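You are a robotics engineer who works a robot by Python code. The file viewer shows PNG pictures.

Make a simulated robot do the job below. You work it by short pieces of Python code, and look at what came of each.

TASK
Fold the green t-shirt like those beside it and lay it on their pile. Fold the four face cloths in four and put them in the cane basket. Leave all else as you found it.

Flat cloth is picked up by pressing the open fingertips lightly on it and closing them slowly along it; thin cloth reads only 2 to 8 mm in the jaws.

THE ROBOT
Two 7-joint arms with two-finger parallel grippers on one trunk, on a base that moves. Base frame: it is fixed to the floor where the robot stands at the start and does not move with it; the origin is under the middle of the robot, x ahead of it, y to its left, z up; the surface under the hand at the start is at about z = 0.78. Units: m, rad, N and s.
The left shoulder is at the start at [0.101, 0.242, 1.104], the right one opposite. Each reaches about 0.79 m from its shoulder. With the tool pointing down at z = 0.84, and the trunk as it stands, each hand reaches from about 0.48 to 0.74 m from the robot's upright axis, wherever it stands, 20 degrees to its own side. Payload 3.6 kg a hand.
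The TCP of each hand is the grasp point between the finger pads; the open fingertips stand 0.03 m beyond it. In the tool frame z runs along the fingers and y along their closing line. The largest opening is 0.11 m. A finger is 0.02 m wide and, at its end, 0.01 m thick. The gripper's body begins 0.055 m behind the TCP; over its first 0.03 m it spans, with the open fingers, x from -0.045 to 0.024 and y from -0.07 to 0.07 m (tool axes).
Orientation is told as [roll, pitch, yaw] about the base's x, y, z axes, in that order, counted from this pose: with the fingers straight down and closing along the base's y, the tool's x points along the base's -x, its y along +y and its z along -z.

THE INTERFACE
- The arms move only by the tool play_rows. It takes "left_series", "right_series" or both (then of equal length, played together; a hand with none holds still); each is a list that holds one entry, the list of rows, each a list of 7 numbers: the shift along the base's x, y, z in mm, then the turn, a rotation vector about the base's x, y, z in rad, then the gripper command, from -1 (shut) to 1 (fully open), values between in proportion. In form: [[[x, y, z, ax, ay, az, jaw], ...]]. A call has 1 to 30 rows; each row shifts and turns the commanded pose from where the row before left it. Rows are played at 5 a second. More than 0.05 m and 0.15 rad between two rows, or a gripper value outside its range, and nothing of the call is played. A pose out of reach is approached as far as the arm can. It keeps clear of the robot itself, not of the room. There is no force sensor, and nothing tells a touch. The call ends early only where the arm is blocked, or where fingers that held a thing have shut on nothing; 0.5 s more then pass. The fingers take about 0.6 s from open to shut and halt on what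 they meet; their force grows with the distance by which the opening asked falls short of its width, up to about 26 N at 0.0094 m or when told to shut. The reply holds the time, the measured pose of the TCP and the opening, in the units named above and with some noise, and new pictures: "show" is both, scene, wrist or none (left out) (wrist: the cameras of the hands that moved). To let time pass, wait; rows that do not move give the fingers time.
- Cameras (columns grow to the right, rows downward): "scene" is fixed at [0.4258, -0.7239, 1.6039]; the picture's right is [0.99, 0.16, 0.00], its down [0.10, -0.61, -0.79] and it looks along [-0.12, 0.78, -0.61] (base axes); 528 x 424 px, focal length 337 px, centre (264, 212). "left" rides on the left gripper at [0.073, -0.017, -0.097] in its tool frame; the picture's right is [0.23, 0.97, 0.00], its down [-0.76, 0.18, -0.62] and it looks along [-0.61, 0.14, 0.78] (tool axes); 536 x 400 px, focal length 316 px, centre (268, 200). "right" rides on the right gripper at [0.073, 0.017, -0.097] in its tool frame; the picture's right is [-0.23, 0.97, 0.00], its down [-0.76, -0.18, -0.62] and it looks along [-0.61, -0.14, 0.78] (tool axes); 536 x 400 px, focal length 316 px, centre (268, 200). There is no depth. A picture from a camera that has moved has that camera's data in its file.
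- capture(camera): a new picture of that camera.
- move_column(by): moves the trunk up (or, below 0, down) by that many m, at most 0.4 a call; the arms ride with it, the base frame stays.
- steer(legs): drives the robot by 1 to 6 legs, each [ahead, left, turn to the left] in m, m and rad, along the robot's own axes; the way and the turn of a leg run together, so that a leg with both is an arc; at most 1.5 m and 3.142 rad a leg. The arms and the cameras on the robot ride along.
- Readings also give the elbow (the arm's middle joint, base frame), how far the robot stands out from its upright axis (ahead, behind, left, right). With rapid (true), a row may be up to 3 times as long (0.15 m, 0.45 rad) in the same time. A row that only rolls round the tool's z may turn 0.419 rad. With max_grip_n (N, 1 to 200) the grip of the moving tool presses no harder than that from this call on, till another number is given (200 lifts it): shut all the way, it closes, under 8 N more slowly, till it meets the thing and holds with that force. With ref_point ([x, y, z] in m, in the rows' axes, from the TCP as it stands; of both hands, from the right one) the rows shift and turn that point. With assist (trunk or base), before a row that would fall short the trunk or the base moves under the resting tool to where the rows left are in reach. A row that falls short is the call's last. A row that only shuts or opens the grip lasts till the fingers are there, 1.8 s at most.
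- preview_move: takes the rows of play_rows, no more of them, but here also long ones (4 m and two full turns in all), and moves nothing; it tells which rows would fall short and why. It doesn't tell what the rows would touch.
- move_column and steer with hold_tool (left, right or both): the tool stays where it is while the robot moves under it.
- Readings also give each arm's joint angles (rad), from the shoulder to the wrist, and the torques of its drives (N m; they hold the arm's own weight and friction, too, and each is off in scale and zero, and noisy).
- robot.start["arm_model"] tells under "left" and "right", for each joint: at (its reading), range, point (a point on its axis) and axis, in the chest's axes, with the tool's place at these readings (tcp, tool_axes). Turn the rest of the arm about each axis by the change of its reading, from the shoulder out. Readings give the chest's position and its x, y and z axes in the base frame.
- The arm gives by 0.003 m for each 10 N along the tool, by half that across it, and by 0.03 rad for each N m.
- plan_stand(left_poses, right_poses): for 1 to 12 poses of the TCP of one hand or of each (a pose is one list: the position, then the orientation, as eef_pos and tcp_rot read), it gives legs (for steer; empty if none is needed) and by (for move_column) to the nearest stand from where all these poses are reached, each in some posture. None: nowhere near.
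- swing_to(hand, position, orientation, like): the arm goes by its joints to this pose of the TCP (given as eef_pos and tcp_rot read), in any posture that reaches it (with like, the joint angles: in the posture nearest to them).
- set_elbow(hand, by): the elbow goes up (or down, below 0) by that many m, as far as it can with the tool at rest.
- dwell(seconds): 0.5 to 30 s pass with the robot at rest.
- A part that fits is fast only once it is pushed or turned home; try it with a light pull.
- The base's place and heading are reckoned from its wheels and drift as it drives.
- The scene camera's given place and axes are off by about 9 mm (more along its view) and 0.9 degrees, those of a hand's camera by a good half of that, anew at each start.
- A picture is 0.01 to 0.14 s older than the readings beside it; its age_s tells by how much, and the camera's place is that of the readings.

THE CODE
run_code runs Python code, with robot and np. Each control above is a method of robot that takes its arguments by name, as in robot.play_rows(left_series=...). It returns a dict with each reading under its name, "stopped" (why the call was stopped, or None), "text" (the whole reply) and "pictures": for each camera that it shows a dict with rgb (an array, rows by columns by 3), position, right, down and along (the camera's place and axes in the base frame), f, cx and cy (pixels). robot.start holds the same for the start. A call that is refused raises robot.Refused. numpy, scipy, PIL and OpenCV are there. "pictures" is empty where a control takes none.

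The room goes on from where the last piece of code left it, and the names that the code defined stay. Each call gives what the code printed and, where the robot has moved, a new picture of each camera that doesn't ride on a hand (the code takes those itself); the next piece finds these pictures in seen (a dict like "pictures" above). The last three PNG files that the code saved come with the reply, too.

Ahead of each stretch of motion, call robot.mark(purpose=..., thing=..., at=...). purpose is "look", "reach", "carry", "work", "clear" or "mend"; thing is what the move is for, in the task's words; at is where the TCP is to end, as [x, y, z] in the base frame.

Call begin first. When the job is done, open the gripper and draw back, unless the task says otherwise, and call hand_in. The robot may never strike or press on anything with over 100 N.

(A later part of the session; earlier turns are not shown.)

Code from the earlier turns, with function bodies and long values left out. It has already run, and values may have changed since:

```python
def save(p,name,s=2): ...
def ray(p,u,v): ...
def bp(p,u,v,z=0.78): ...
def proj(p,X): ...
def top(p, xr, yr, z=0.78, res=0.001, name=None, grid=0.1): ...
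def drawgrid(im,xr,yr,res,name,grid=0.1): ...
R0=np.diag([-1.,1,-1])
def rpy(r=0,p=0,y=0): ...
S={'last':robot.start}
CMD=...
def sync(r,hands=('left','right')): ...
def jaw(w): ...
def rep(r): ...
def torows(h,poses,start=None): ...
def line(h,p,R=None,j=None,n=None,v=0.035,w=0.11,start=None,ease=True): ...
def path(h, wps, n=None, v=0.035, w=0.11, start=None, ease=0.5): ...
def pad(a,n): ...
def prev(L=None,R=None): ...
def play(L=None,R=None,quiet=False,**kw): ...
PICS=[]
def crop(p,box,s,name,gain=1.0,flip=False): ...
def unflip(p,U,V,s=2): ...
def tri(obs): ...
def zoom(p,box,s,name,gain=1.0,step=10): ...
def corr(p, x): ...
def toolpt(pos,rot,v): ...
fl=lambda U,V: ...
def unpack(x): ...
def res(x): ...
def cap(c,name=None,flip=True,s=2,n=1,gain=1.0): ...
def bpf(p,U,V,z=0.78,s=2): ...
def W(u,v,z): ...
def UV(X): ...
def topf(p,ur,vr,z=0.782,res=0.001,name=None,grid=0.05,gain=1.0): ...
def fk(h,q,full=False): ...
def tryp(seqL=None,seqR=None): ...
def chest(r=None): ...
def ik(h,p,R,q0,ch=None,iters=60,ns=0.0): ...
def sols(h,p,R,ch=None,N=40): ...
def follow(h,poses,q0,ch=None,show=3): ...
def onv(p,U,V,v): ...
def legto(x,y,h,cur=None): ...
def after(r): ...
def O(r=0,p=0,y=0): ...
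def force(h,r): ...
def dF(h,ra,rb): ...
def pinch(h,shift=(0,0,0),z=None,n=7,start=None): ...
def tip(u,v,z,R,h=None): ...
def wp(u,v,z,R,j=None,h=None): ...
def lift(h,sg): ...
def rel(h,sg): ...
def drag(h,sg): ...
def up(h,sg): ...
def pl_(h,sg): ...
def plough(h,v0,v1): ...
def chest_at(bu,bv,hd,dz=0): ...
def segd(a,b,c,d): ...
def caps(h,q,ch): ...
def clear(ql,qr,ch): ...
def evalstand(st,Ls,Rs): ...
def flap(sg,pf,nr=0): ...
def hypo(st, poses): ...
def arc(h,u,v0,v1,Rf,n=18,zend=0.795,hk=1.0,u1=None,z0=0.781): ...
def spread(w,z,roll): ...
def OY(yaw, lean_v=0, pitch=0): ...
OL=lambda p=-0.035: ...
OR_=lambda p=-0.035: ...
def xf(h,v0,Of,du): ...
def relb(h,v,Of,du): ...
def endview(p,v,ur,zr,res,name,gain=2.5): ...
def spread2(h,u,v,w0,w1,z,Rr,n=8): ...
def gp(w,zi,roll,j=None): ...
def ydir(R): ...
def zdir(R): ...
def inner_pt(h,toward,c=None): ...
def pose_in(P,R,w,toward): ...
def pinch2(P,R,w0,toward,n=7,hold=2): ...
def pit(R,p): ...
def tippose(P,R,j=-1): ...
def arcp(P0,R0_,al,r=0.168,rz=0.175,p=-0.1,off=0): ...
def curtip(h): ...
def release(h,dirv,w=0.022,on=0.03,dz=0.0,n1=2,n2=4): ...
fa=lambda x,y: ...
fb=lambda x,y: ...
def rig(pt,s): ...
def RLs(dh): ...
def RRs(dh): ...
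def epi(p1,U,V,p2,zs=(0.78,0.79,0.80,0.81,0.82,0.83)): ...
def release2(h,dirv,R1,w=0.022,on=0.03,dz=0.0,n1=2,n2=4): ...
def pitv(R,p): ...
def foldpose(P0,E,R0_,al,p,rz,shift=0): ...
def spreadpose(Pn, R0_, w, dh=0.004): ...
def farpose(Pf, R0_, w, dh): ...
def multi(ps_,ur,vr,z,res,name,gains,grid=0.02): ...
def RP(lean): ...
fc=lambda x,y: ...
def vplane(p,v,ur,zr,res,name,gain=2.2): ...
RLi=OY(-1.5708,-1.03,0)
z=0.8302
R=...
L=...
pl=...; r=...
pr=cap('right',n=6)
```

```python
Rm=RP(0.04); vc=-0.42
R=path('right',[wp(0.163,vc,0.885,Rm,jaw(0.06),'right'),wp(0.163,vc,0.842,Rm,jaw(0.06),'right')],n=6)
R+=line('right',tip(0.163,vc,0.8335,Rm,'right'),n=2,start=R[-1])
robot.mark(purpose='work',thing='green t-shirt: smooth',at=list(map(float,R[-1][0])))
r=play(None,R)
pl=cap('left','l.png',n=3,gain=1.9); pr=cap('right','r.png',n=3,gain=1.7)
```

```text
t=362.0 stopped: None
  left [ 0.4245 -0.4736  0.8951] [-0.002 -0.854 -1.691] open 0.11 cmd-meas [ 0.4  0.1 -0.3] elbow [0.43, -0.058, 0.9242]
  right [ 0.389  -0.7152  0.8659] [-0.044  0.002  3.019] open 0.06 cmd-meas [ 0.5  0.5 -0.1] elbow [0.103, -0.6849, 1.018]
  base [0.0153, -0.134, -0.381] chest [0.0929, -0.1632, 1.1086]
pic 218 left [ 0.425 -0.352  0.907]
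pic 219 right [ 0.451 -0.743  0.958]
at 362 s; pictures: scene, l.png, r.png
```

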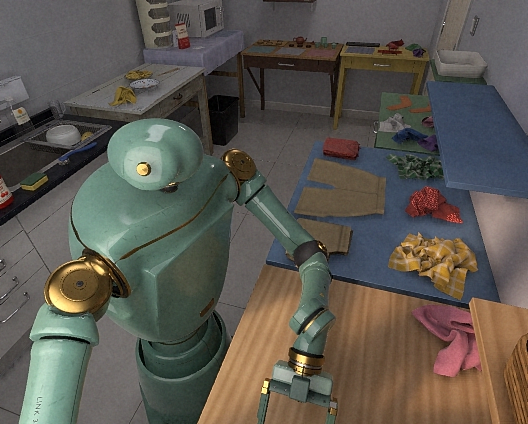

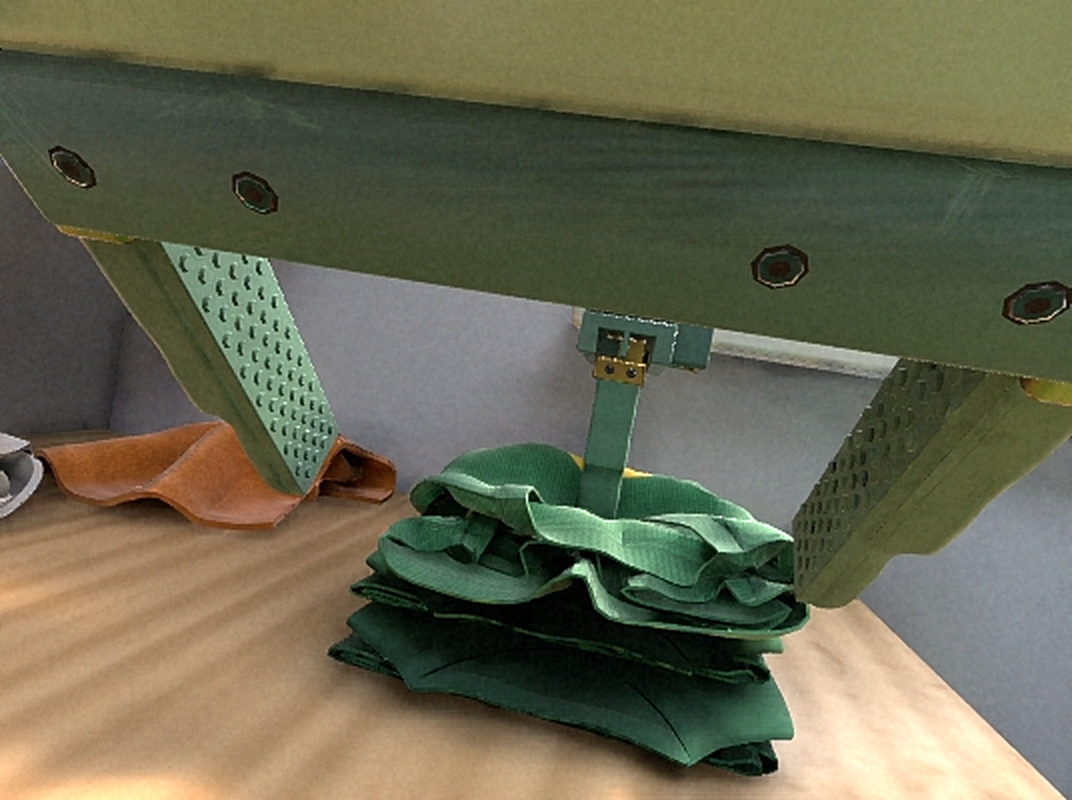

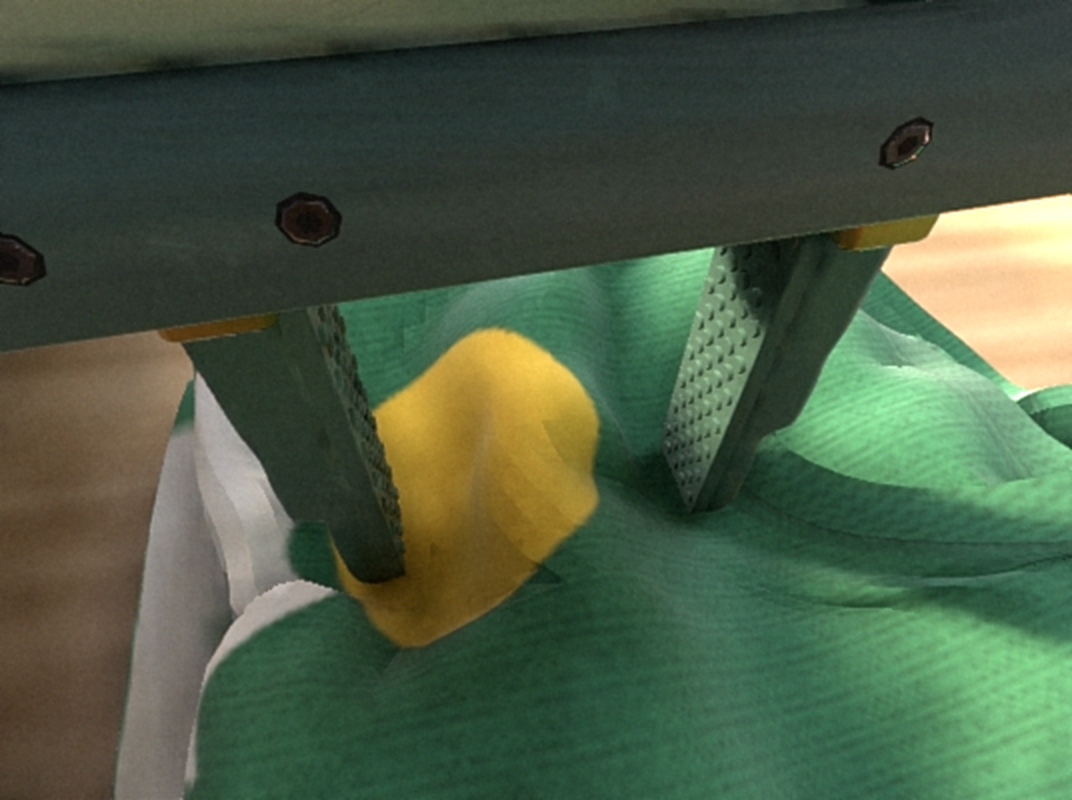

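```python
R=[wp(0.163,vc-0.001*i,0.8335-0.0006*min(i,3),Rm,jaw(0.06+0.01*i),'right') for i in range(1,6)]
r=play(None,R)
pr=cap('right','r0.png',n=2,gain=1.7)
R=path('right',[wp(0.163,vc-0.005,0.875,Rm,1,'right'),wp(0.13,-0.40,0.95,OY(np.pi,-0.05,-0.15),1,'right')],n=7)
r=prev(None,R)
robot.mark(purpose='clear',thing='green t-shirt',at=list(map(float,R[-1][0])))
r=play(None,R)
pl=cap('left','l.png',n=3,gain=1.9); pr=cap('right','r.png',n=3,gain=1.7)
```

```text
t=363.7 stopped: None
  left [ 0.4245 -0.4735  0.8952] [-0.002 -0.854 -1.691] open 0.11 cmd-meas [ 0.4 -0.  -0.4] elbow [0.43, -0.058, 0.9242]
  right [ 0.3884 -0.7198  0.8642] [-0.038  0.002  3.02 ] open 0.1099 cmd-meas [ 0.5  0.1 -0.2] elbow [0.103, -0.6849, 1.018]
  base [0.0153, -0.134, -0.381] chest [0.0929, -0.1631, 1.1086]
pic 220 right [ 0.451 -0.748  0.956]
every row is in reach
t=365.9 stopped: None
  left [ 0.4247 -0.4736  0.895 ] [-0.004 -0.854 -1.691] open 0.11 cmd-meas [ 0.2  0.1 -0.2] elbow [0.43, -0.058, 0.9242]
  right [ 0.3554 -0.6879  0.9815] [0.05  0.148 3.02 ] open 0.11 cmd-meas [-0.2  0.4  0.4] elbow [0.0582, -0.704, 1.07]
  base [0.0153, -0.134, -0.381] chest [0.0931, -0.1632, 1.1086]
pic 221 left [ 0.425 -0.352  0.907]
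pic 222 right [ 0.405 -0.706  1.084]
at 366 s; pictures: scene, r0.png, l.png, r.png
```

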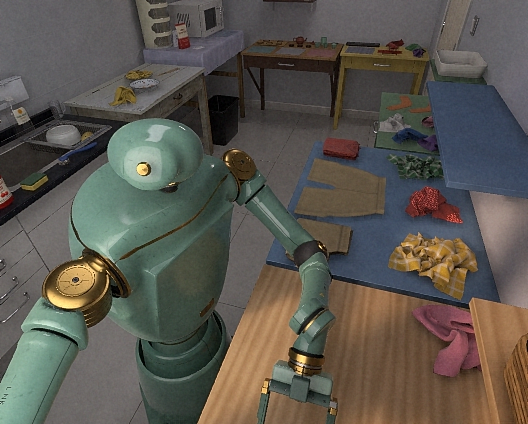

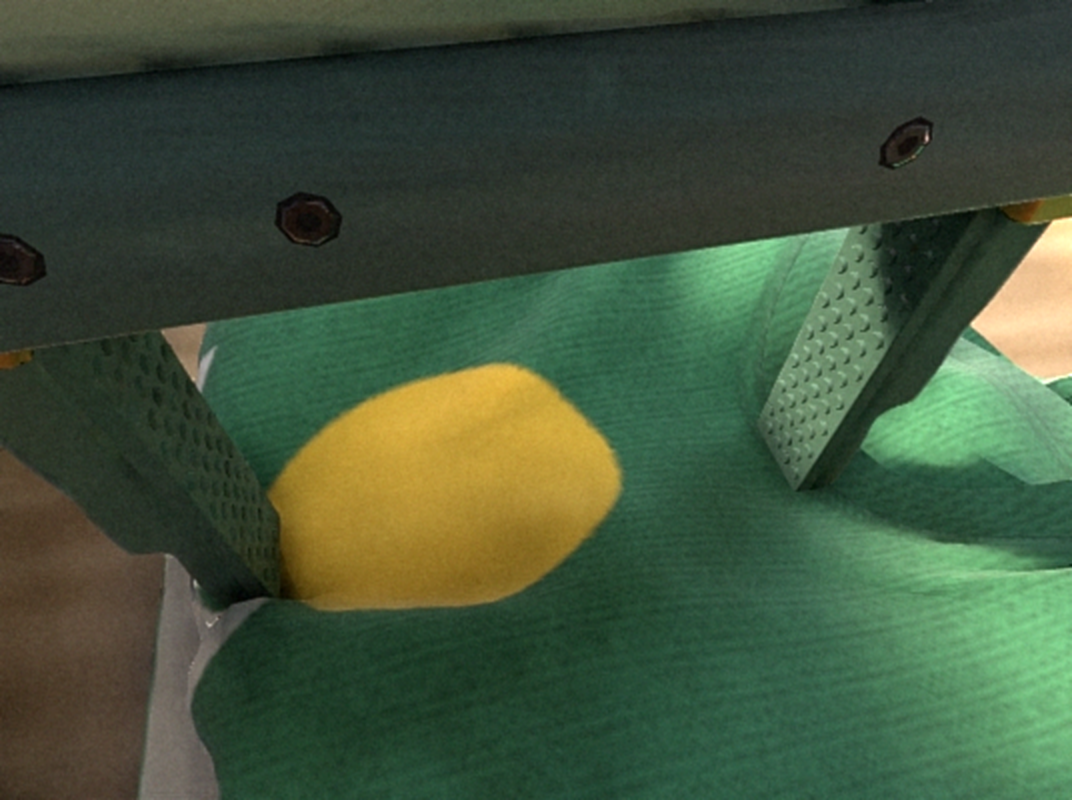

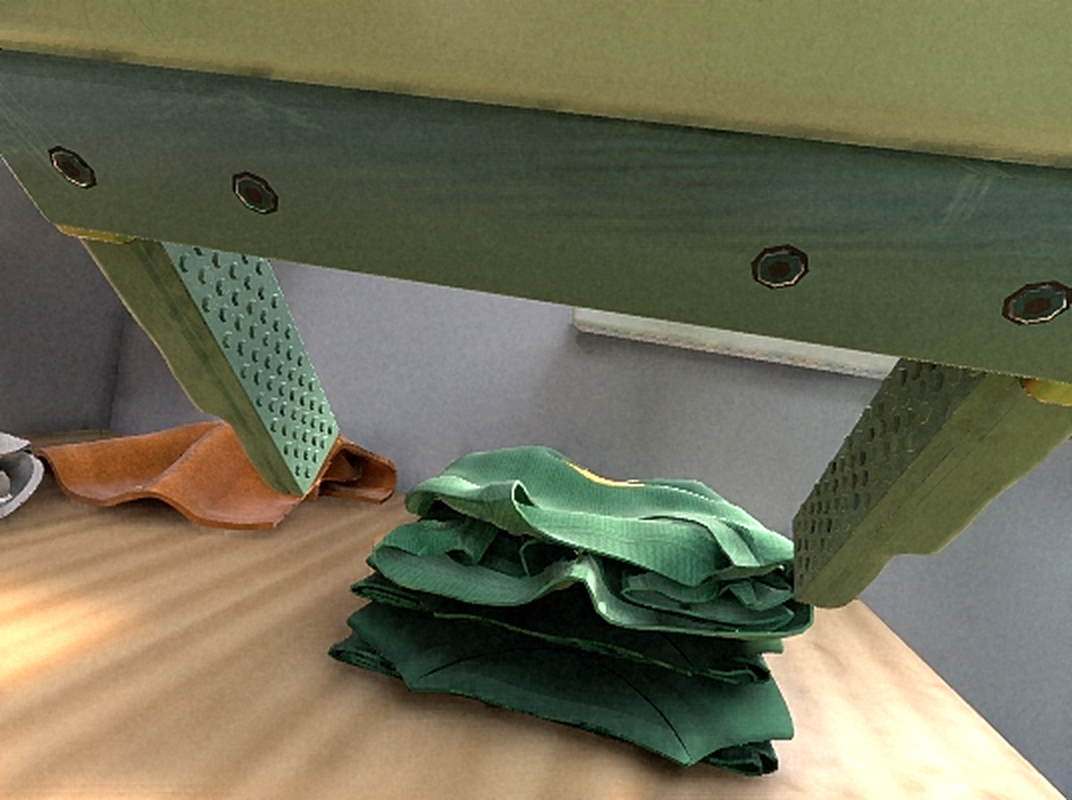

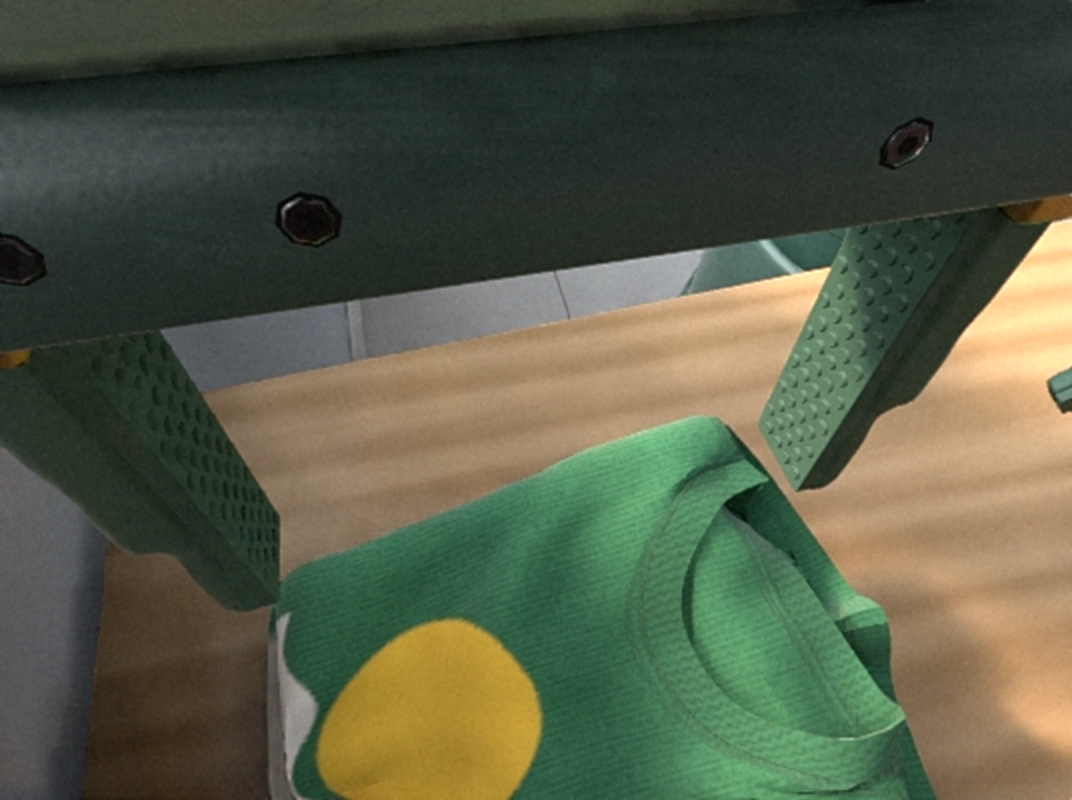

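```python
Rq=OY(np.pi/2,0,0)
R=path('right',[wp(0.163,-0.405,0.935,Rq,jaw(0.11),'right')],n=13,ease=0.2)
r=prev(None,R)
if 'every row' in r['text']:
    robot.mark(purpose='reach',thing='green t-shirt: smooth',at=list(map(float,R[-1][0])))
    r=play(None,R)
    pr=cap('right','r.png',n=5,gain=1.7)
    multi([PICS[222],pr],(0.04,0.29),(-0.54,-0.24),0.845,0.0004,'c.png',[1.9,1.9])
```

```text
every row is in reach
t=368.8 stopped: None
  left [ 0.4245 -0.4737  0.8951] [-0.002 -0.854 -1.691] open 0.11 cmd-meas [ 0.4  0.2 -0.3] elbow [0.43, -0.058, 0.9242]
  right [ 0.3917 -0.6987  0.9674] [0.002 0.002 1.44 ] open 0.11 cmd-meas [-0.2  0.  -0.1] elbow [0.1082, -0.696, 1.099]
  base [0.0153, -0.134, -0.381] chest [0.093, -0.1633, 1.1086]
pic 223 right [ 0.366 -0.762  1.06 ]
at 369 s; pictures: scene, r.png, c.png
```

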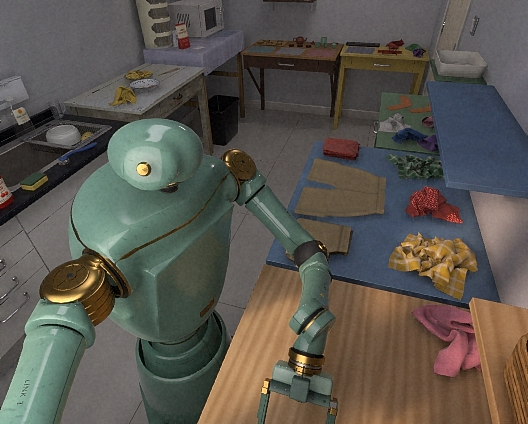

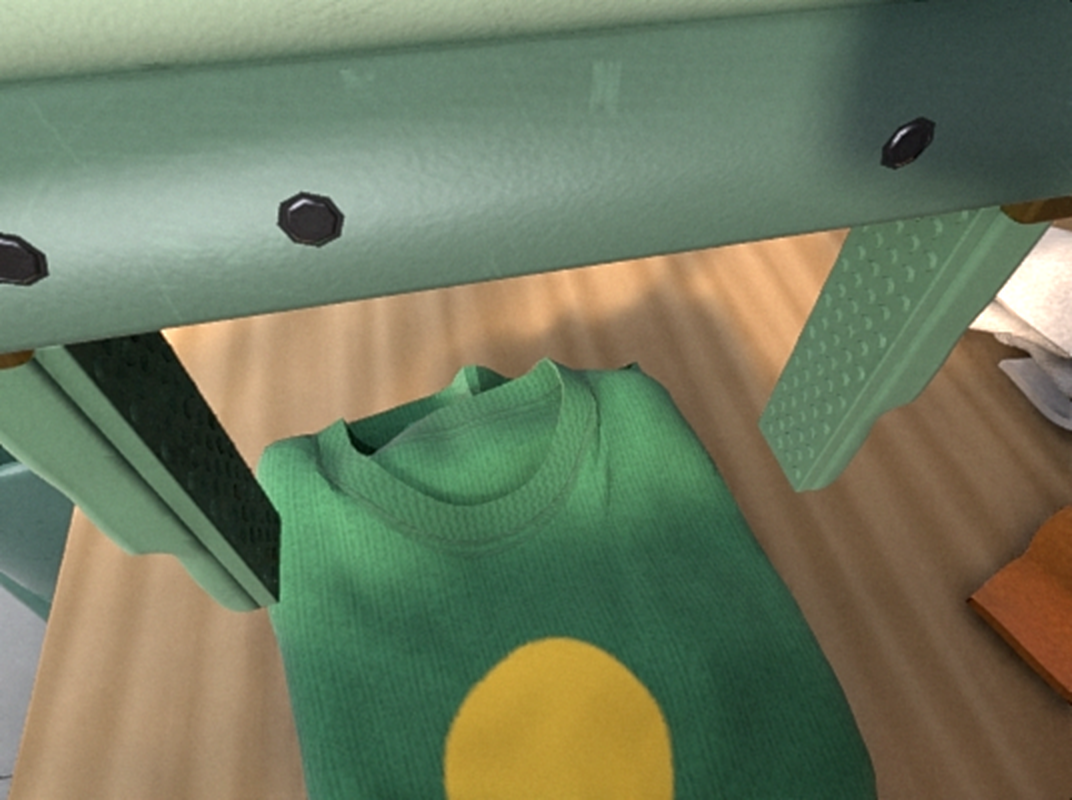

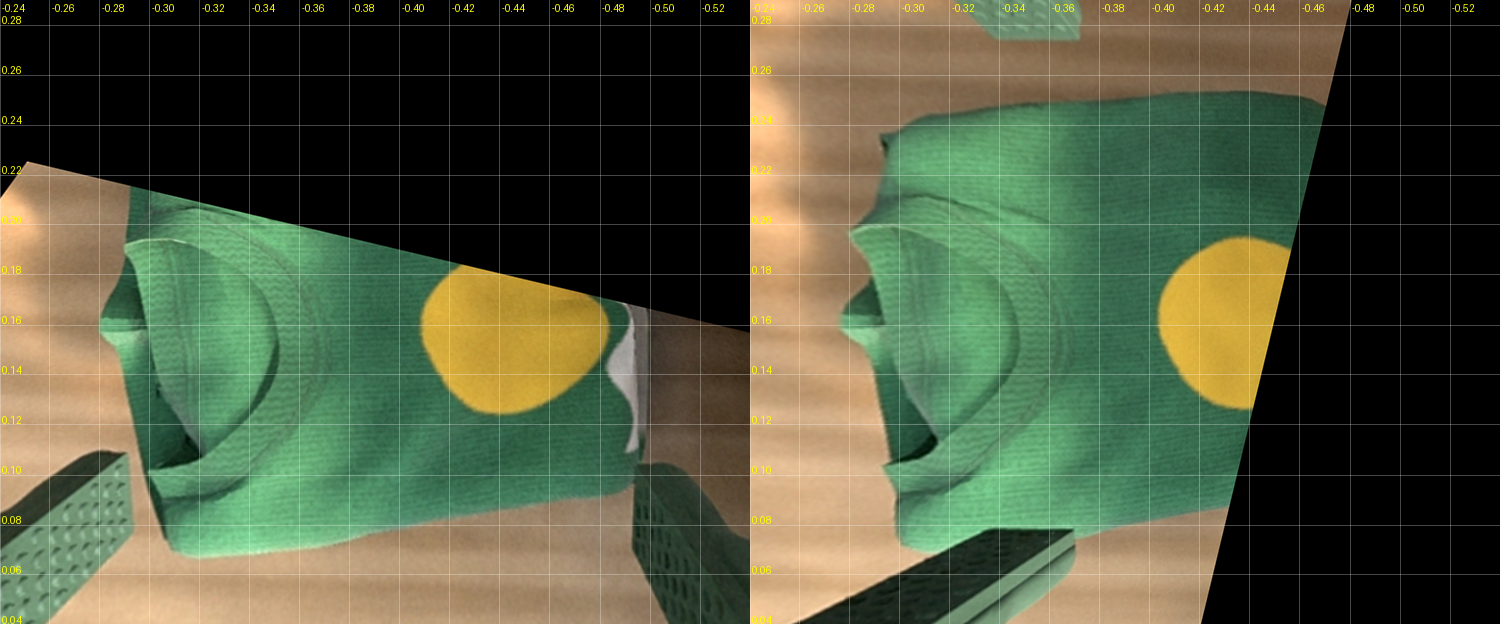

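```python
uc=0.170; vc=-0.43
R=path('right',[wp(uc,vc,0.88,Rq,jaw(0.08),'right'),wp(uc,vc,0.838,Rq,jaw(0.08),'right')],n=6)
R+=line('right',tip(uc,vc,0.829,Rq,'right'),n=2,start=R[-1])
robot.mark(purpose='work',thing='green t-shirt: smooth',at=list(map(float,R[-1][0])))
r=play(None,R)
lag=(np.array(r['right_eef_pos'])-CMD['right']['p'])[2]; print('lag',lag)
z=0.829+lag-0.001 if lag>0.0006 else 0.8275
R=[wp(uc-0.0012*i,vc,z,Rq,jaw(0.08+0.006*i),'right') for i in range(1,5)]
r=play(None,R)
pr=cap('right','r0.png',n=2,gain=1.7)
R=path('right',[wp(uc-0.005,vc,0.875,Rq,jaw(0.106),'right'),wp(0.15,-0.425,0.945,OY(np.pi/2,-0.12,0),1,'right')],n=7)
r=prev(None,R)
robot.mark(purpose='clear',thing='green t-shirt',at=list(map(float,R[-1][0])))
r=play(None,R)
pl=cap('left',n=4); endview(pl,-0.29,(0.06,0.28),(0.77,0.89),0.0002,'b.png',2.6); pr=cap('right','r.png',n=3,gain=1.7)
```

```text
t=370.7 stopped: None
  left [ 0.4243 -0.4732  0.8955] [-0.002 -0.854 -1.693] open 0.11 cmd-meas [ 0.6 -0.3 -0.7] elbow [0.43, -0.058, 0.9242]
  right [ 0.3955 -0.7244  0.8637] [-0.003 -0.004  1.445] open 0.08 cmd-meas [-0.1  0.1 -2.4] elbow [0.1071, -0.691, 1.05]
  base [0.0153, -0.134, -0.381] chest [0.0926, -0.1627, 1.1088]
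lag 0.0024000000000000687
t=371.8 stopped: None
  left [ 0.4245 -0.4734  0.8952] [-0.002 -0.854 -1.691] open 0.11 cmd-meas [ 0.4 -0.1 -0.4] elbow [0.43, -0.058, 0.9242]
  right [ 0.3911 -0.7237  0.8637] [-0.004  0.002  1.447] open 0.104 cmd-meas [-0.5 -0.  -1. ] elbow [0.102, -0.693, 1.0502]
  base [0.0154, -0.134, -0.381] chest [0.0929, -0.163, 1.1086]
pic 224 right [ 0.366 -0.787  0.956]
every row is in reach
t=375.4 stopped: None
  left [ 0.4245 -0.4736  0.8951] [-0.002 -0.854 -1.691] open 0.11 cmd-meas [ 0.4  0.1 -0.3] elbow [0.43, -0.058, 0.9242]
  right [ 0.3769 -0.7129  0.9769] [-0.002  0.115  1.445] open 0.11 cmd-meas [-0.3 -0.4  0.2] elbow [0.0969, -0.699, 1.1031]
  base [0.0153, -0.134, -0.381] chest [0.093, -0.1633, 1.1086]
pic 225 left [ 0.425 -0.352  0.907]
pic 226 right [ 0.353 -0.765  1.076]
at 375 s; pictures: scene, r0.png, b.png, r.png
```

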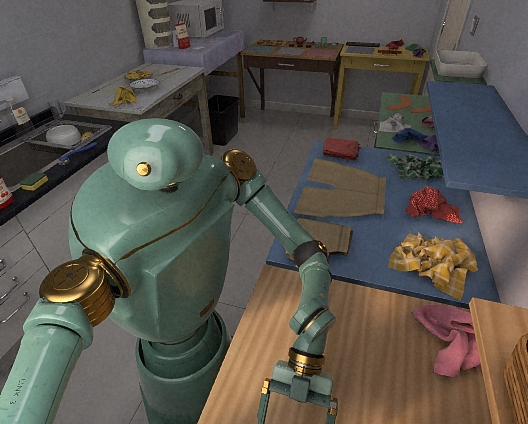

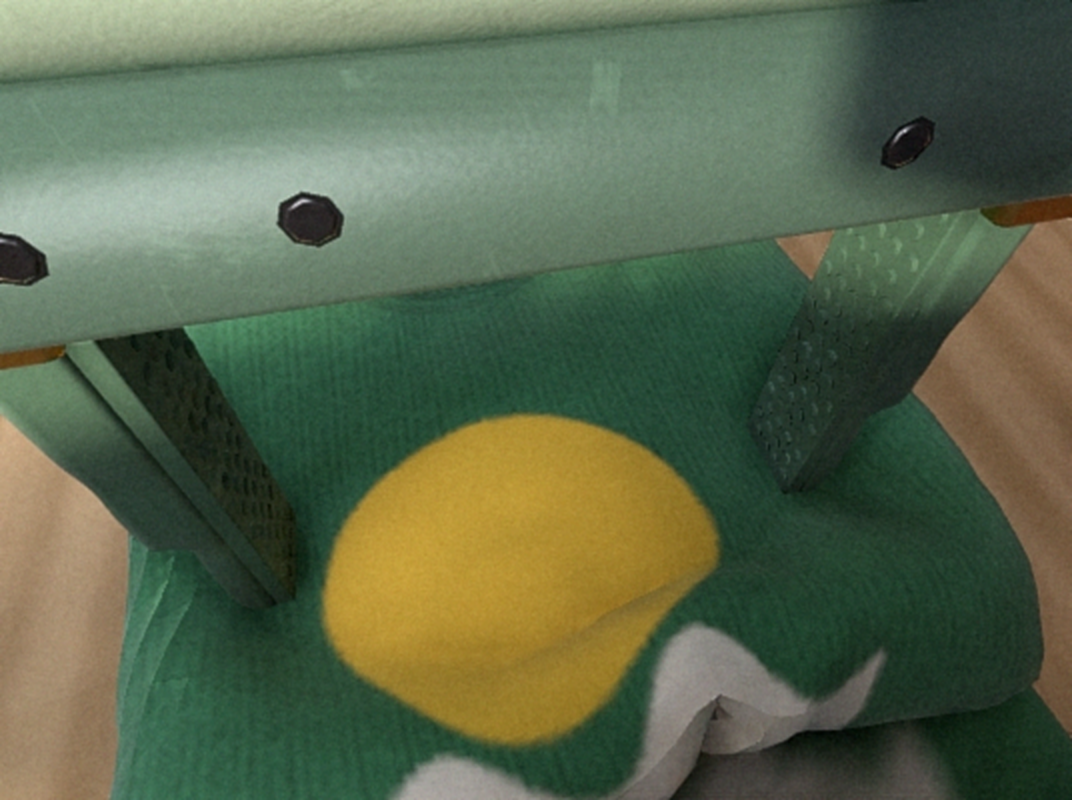

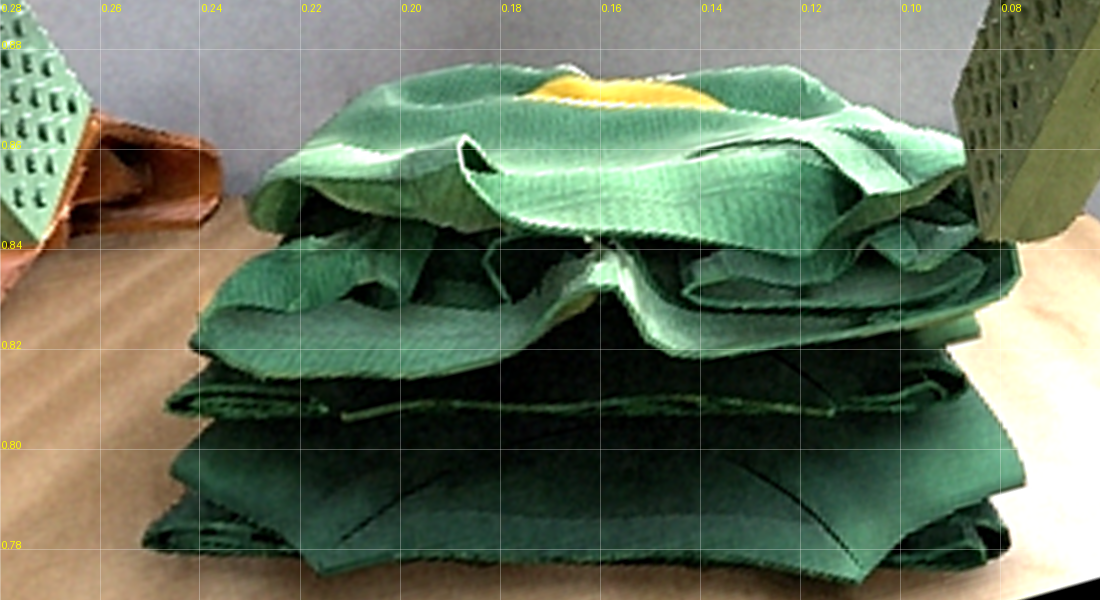

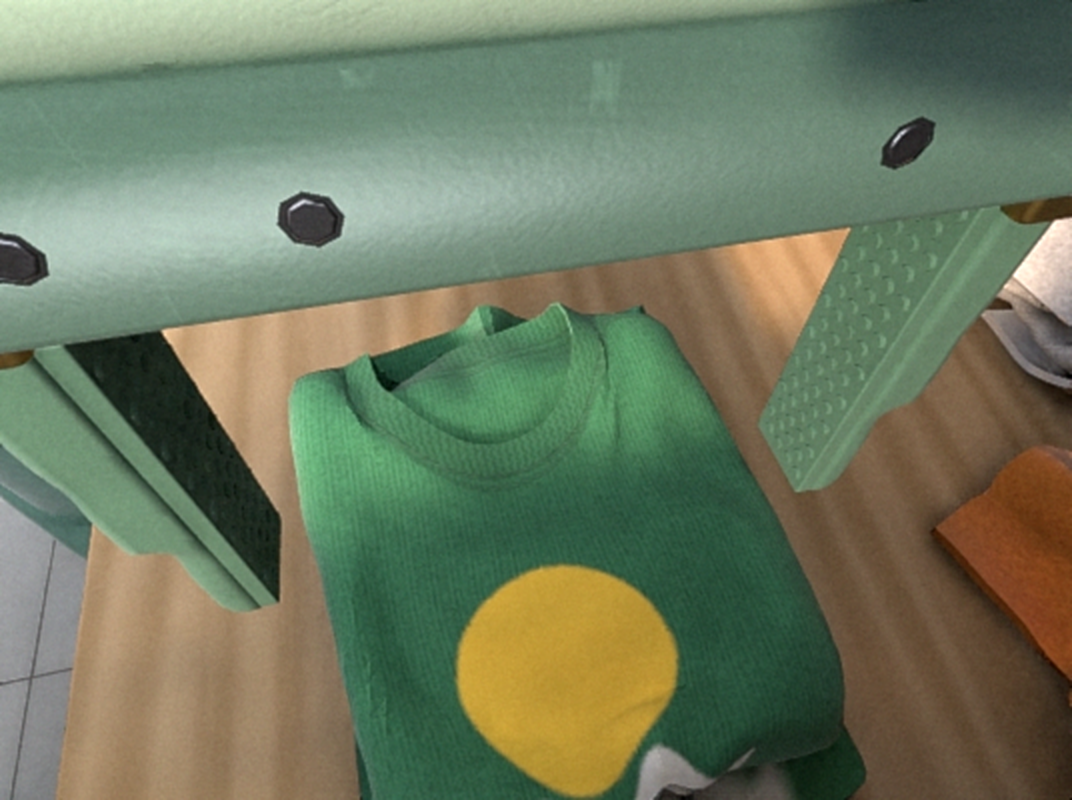

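```python
multi([PICS[224],pr],(0.04,0.29),(-0.54,-0.24),0.84,0.0004,'c.png',[2.2,2.0])
crop(PICS[224],(0,0,360,160),3,'a.png',gain=2.6,flip=True)
p4=PICS[224]
for nm,a_,b_ in [('crimp',(720,697),(683,788)),('white tip',(885,652),(755,750)),('white peak',(700,622),(660,745))]:
    X,e=tri([(p4,*fl(*a_)),(pr,*fl(*b_))]); print(nm,UV(X).round(3),e)
print(UV(bpf(pr,865,775,0.812)),UV(bpf(pr,840,735,0.835)))
```

```text
crimp [ 0.176 -0.482  0.876] [array([-8.7, -1.4]), array([3.7, 0.9])]
white tip [ 0.206 -0.479  0.861] [array([-1.8, -1. ]), array([0.8, 0.6])]
white peak [ 0.176 -0.472  0.874] [array([0.8, 0.1]), array([-0.3, -0.1])]
[ 0.2592 -0.4967  0.812 ] [ 0.2457 -0.4822  0.835 ]
at 375 s; pictures: c.png, a.png
```

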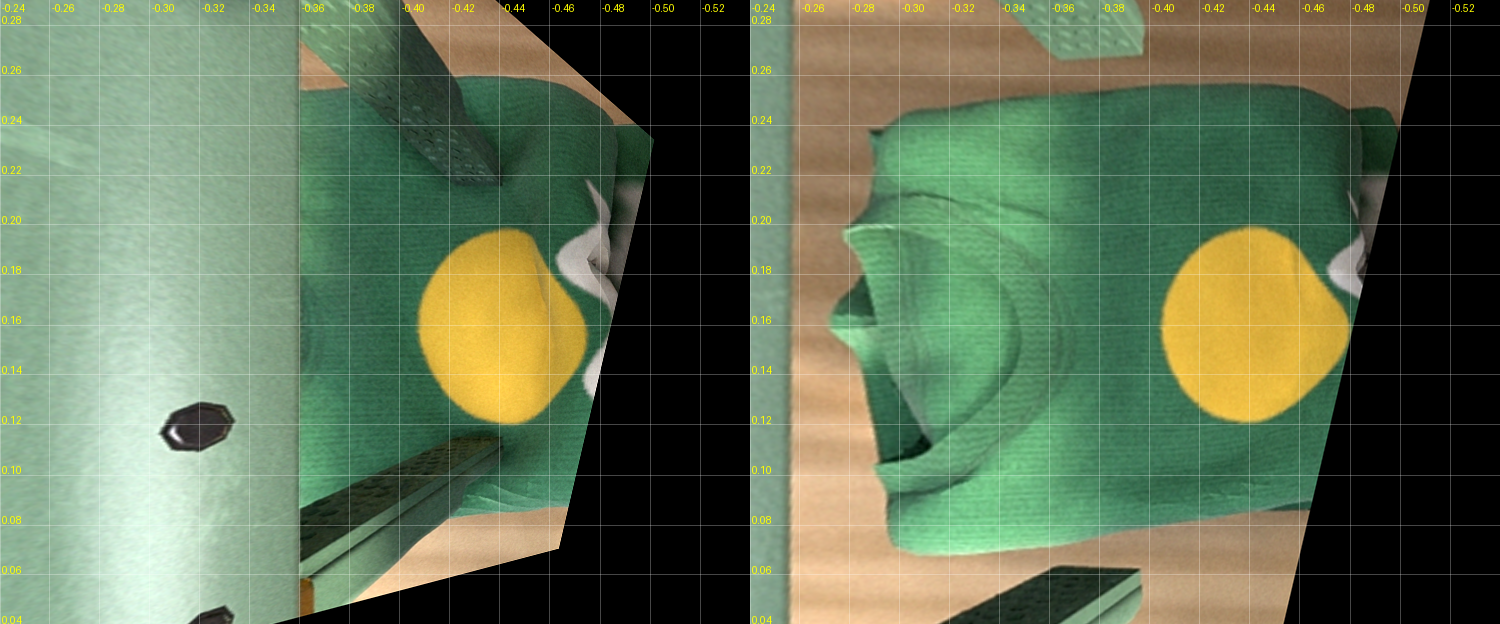

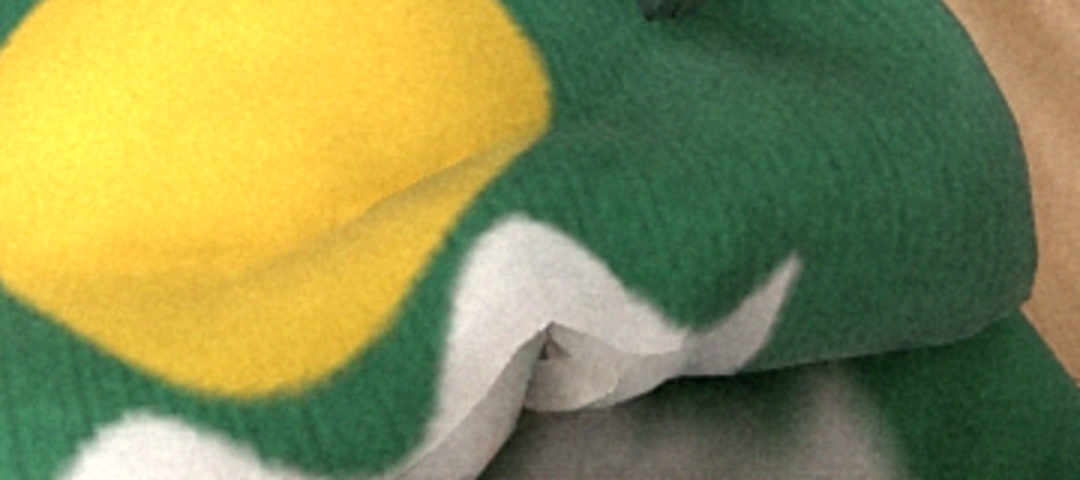

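```python
Rq2=OY(np.pi/2,-0.4,0); j=jaw(0.022)
R=path('right',[wp(0.187,-0.455,0.895,Rq2,j,'right'),wp(0.189,-0.468,0.868,Rq2,j,'right'),wp(0.189,-0.486,0.838,Rq2,j,'right')],n=9)
R+=line('right',tip(0.189,-0.489,0.8315,Rq2,'right'),n=2,start=R[-1])
r=prev(None,R)
o=follow('right',R,np.array(S['last']['right_joint angles']),show=0); print(UV(o[-1][2]).round(3))
print('camera',UV(R[-1][0]+R[-1][1].apply(R0@np.array([0.073,0.017,-0.097]))).round(3))
if 'every row' in r['text']:
    robot.mark(purpose='work',thing='green t-shirt: press the fold flat',at=list(map(float,R[-1][0])))
    r=play(None,R)
    pr=cap('right','r.png',n=3,gain=2.0)
```

```text
every row is in reach
[-0.099 -0.423  1.05 ]
camera [ 0.172 -0.507  0.979]
t=377.8 stopped: None
  left [ 0.4246 -0.4735  0.8951] [-0.002 -0.854 -1.691] open 0.11 cmd-meas [ 0.3 -0.  -0.3] elbow [0.43, -0.058, 0.9242]
  right [ 0.4088 -0.7723  0.862 ] [0.004 0.398 1.445] open 0.0204 cmd-meas [-0.5 -1.4 -0.6] elbow [0.1288, -0.683, 1.046]
  base [0.0153, -0.134, -0.381] chest [0.093, -0.1631, 1.1087]
pic 227 right [ 0.389 -0.795  0.973]
at 378 s; pictures: scene, r.png
```

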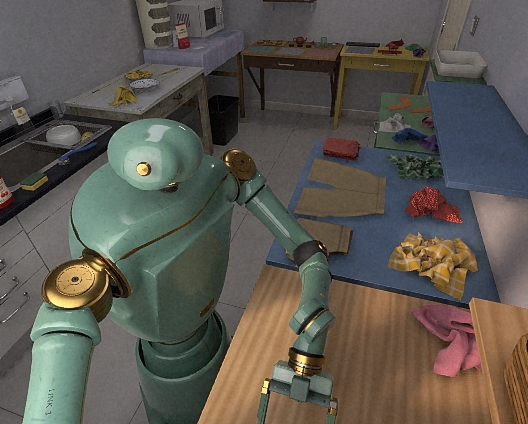

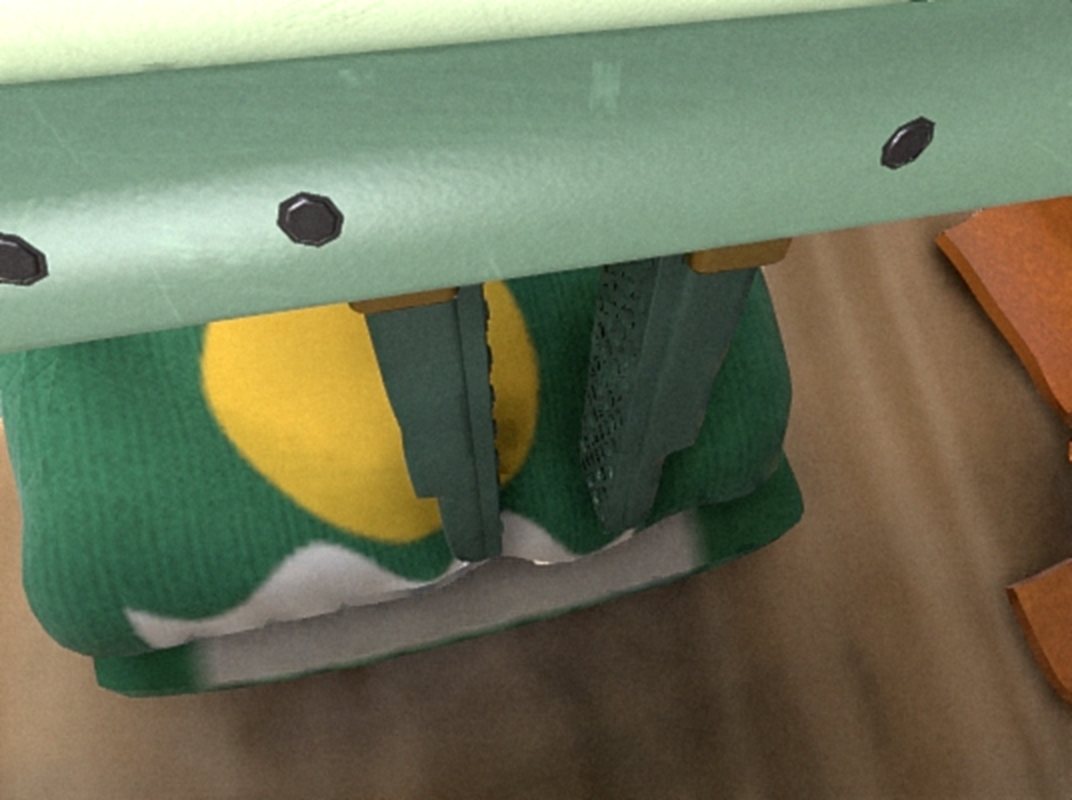

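```python
R=path('right',[wp(0.187,-0.478,0.87,Rq2,jaw(0.03),'right'),wp(0.14,-0.42,0.94,OY(0.9,-0.2,0),jaw(0.08),'right'),wp(0.07,-0.37,0.965,OY(0.0,0,0),jaw(0.11),'right')],n=17,ease=0.3)
L=path('left',[wp(0.168,-0.12,0.90,OY(-1.5708,-0.75,0),1)],n=5)
r=prev(L,R)
if 'every row' in r['text']:
    robot.mark(purpose='clear',thing='green t-shirt',at=list(map(float,R[-1][0])))
    r=play(None,R)
    pl=cap('left',n=4); endview(pl,-0.29,(0.06,0.28),(0.77,0.89),0.0002,'b.png',2.6); pr=cap('right','r.png',n=5,gain=1.8)
    topf(pr,(0.04,0.29),(-0.54,-0.24),z=0.84,res=0.0004,name='c.png',grid=0.02,gain=1.9)
```

```text
every row is in reach
t=381.7 stopped: None
  left [ 0.4245 -0.4736  0.8952] [-0.002 -0.854 -1.691] open 0.11 cmd-meas [ 0.4  0.1 -0.4] elbow [0.43, -0.058, 0.9242]
  right [ 0.3042 -0.6514  0.9975] [ 0.001 -0.004 -0.129] open 0.11 cmd-meas [-0.6 -0.9 -0.2] elbow [0.025, -0.7068, 1.1311]
  base [0.0153, -0.134, -0.381] chest [0.0929, -0.1632, 1.1086]
pic 228 left [ 0.425 -0.352  0.907]
pic 229 right [ 0.241 -0.626  1.09 ]
at 382 s; pictures: scene, b.png, r.png, c.png
```

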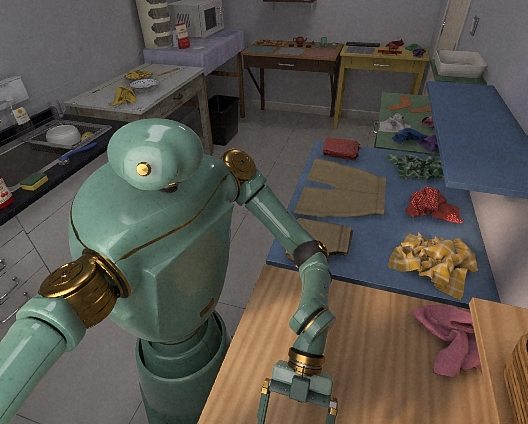

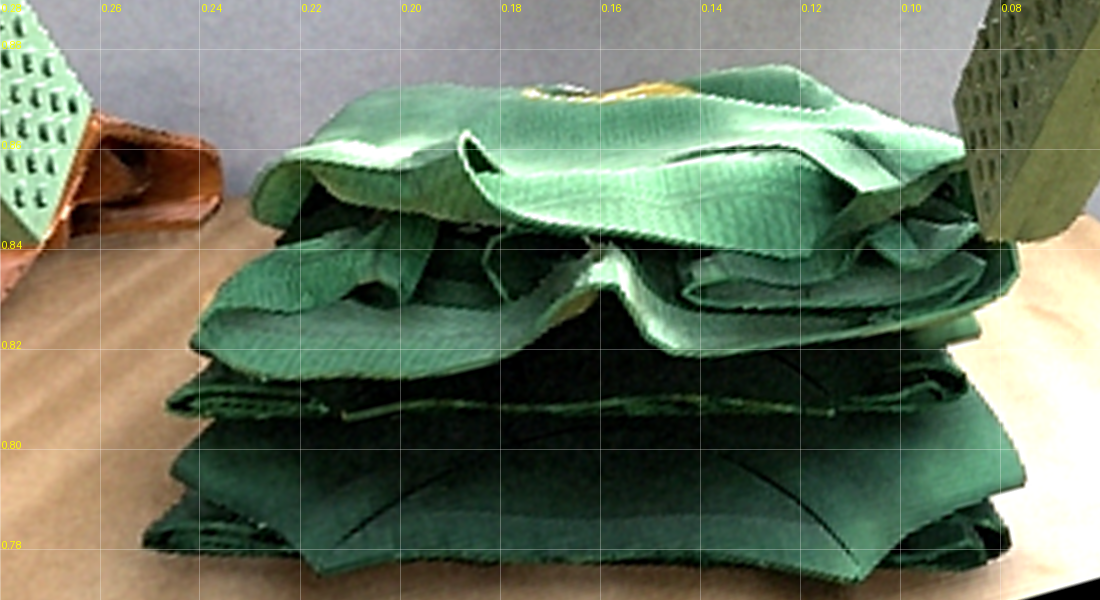

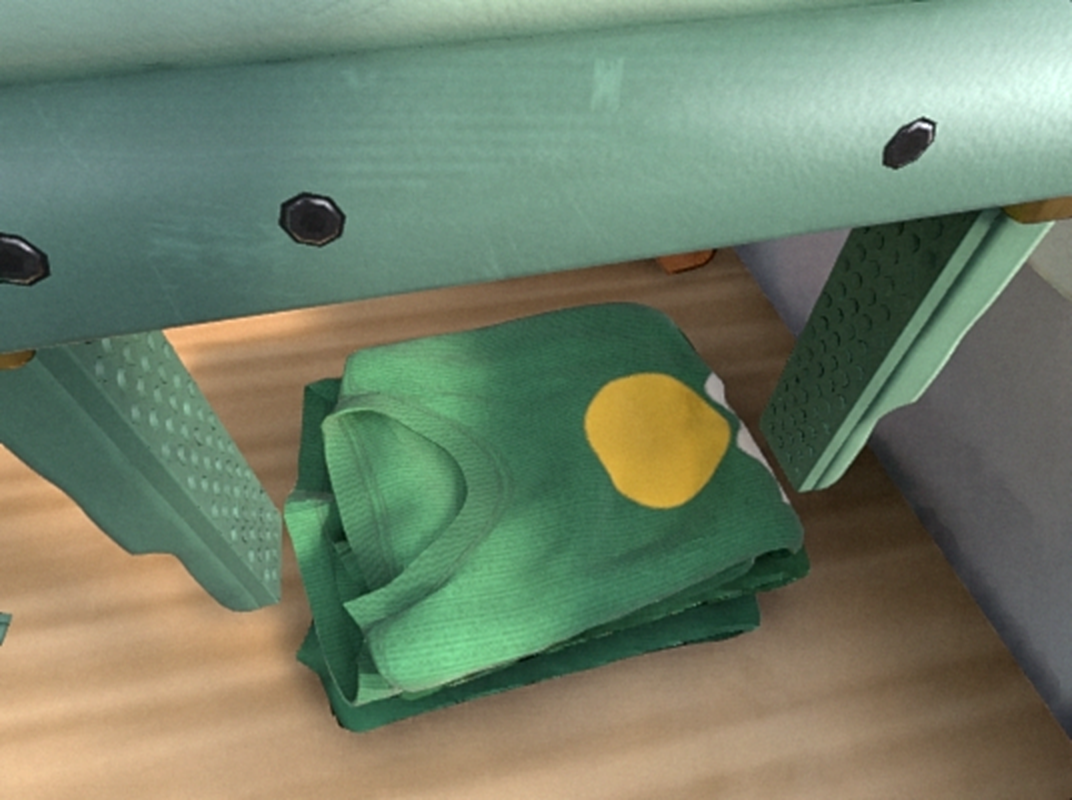

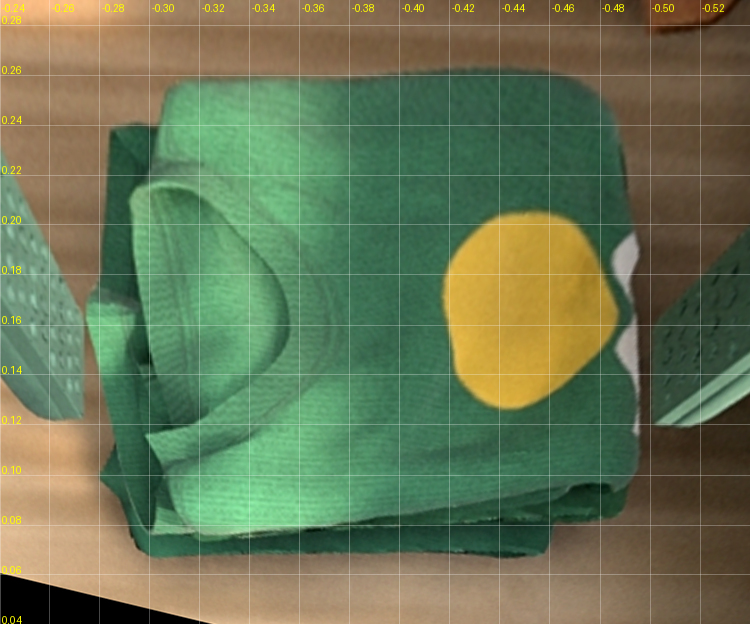

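```python
ps=cap('scene','s.png',n=10,gain=1.4)
zoom(ps,(225,25,445,135),6,'a.png',gain=1.7)
top(ps,(-1.2,1.6),(-0.2,3.6),z=0.78,res=0.003,name='b.png',grid=0.2)
print(S['last']['text'])
```

```text
pic 230 scene [ 0.426 -0.719  1.598]
clock: 381.7
left_eef_pos: [0.4245, -0.4736, 0.8952]
left_tcp_rot: [-0.002, -0.854, -1.691]
left_opening: 0.11
left_joint angles: [1.14, 0.017, -1.047, 1.585, 1.293, -1.328, 0.286]
left_joint torques: [14.48, -3.63, 5.12, 4.93, -0.29, 0.64, 0.13]
left_elbow: [0.43, -0.058, 0.9242]
right_eef_pos: [0.3042, -0.6514, 0.9975]
right_tcp_rot: [0.001, -0.004, -0.129]
right_opening: 0.11
right_joint angles: [2.019, 1.267, -1.557, 1.93, 2.478, -2.183, 1.196]
right_joint torques: [10.75, -0.99, 7.47, -1.06, 0.06, 0.02, -0.05]
right_elbow: [0.025, -0.7068, 1.1311]
right joints allow a turn about the tool's z of: [1.92, -4.712]
trunk travel left (down, up): [-0.222, 0.541]
robot x, y, heading: [0.0153, -0.134, -0.381]
stands out: [0.58, 0.28, 0.31, 0.6]
chest position: [0.0929, -0.1632, 1.1086]
chest axes: [[0.9051, -0.3595, -0.227], [0.3692, 0.9293, 0.0002], [0.2109, -0.084, 0.9739]]
at 382 s; pictures: s.png, a.png, b.png
```

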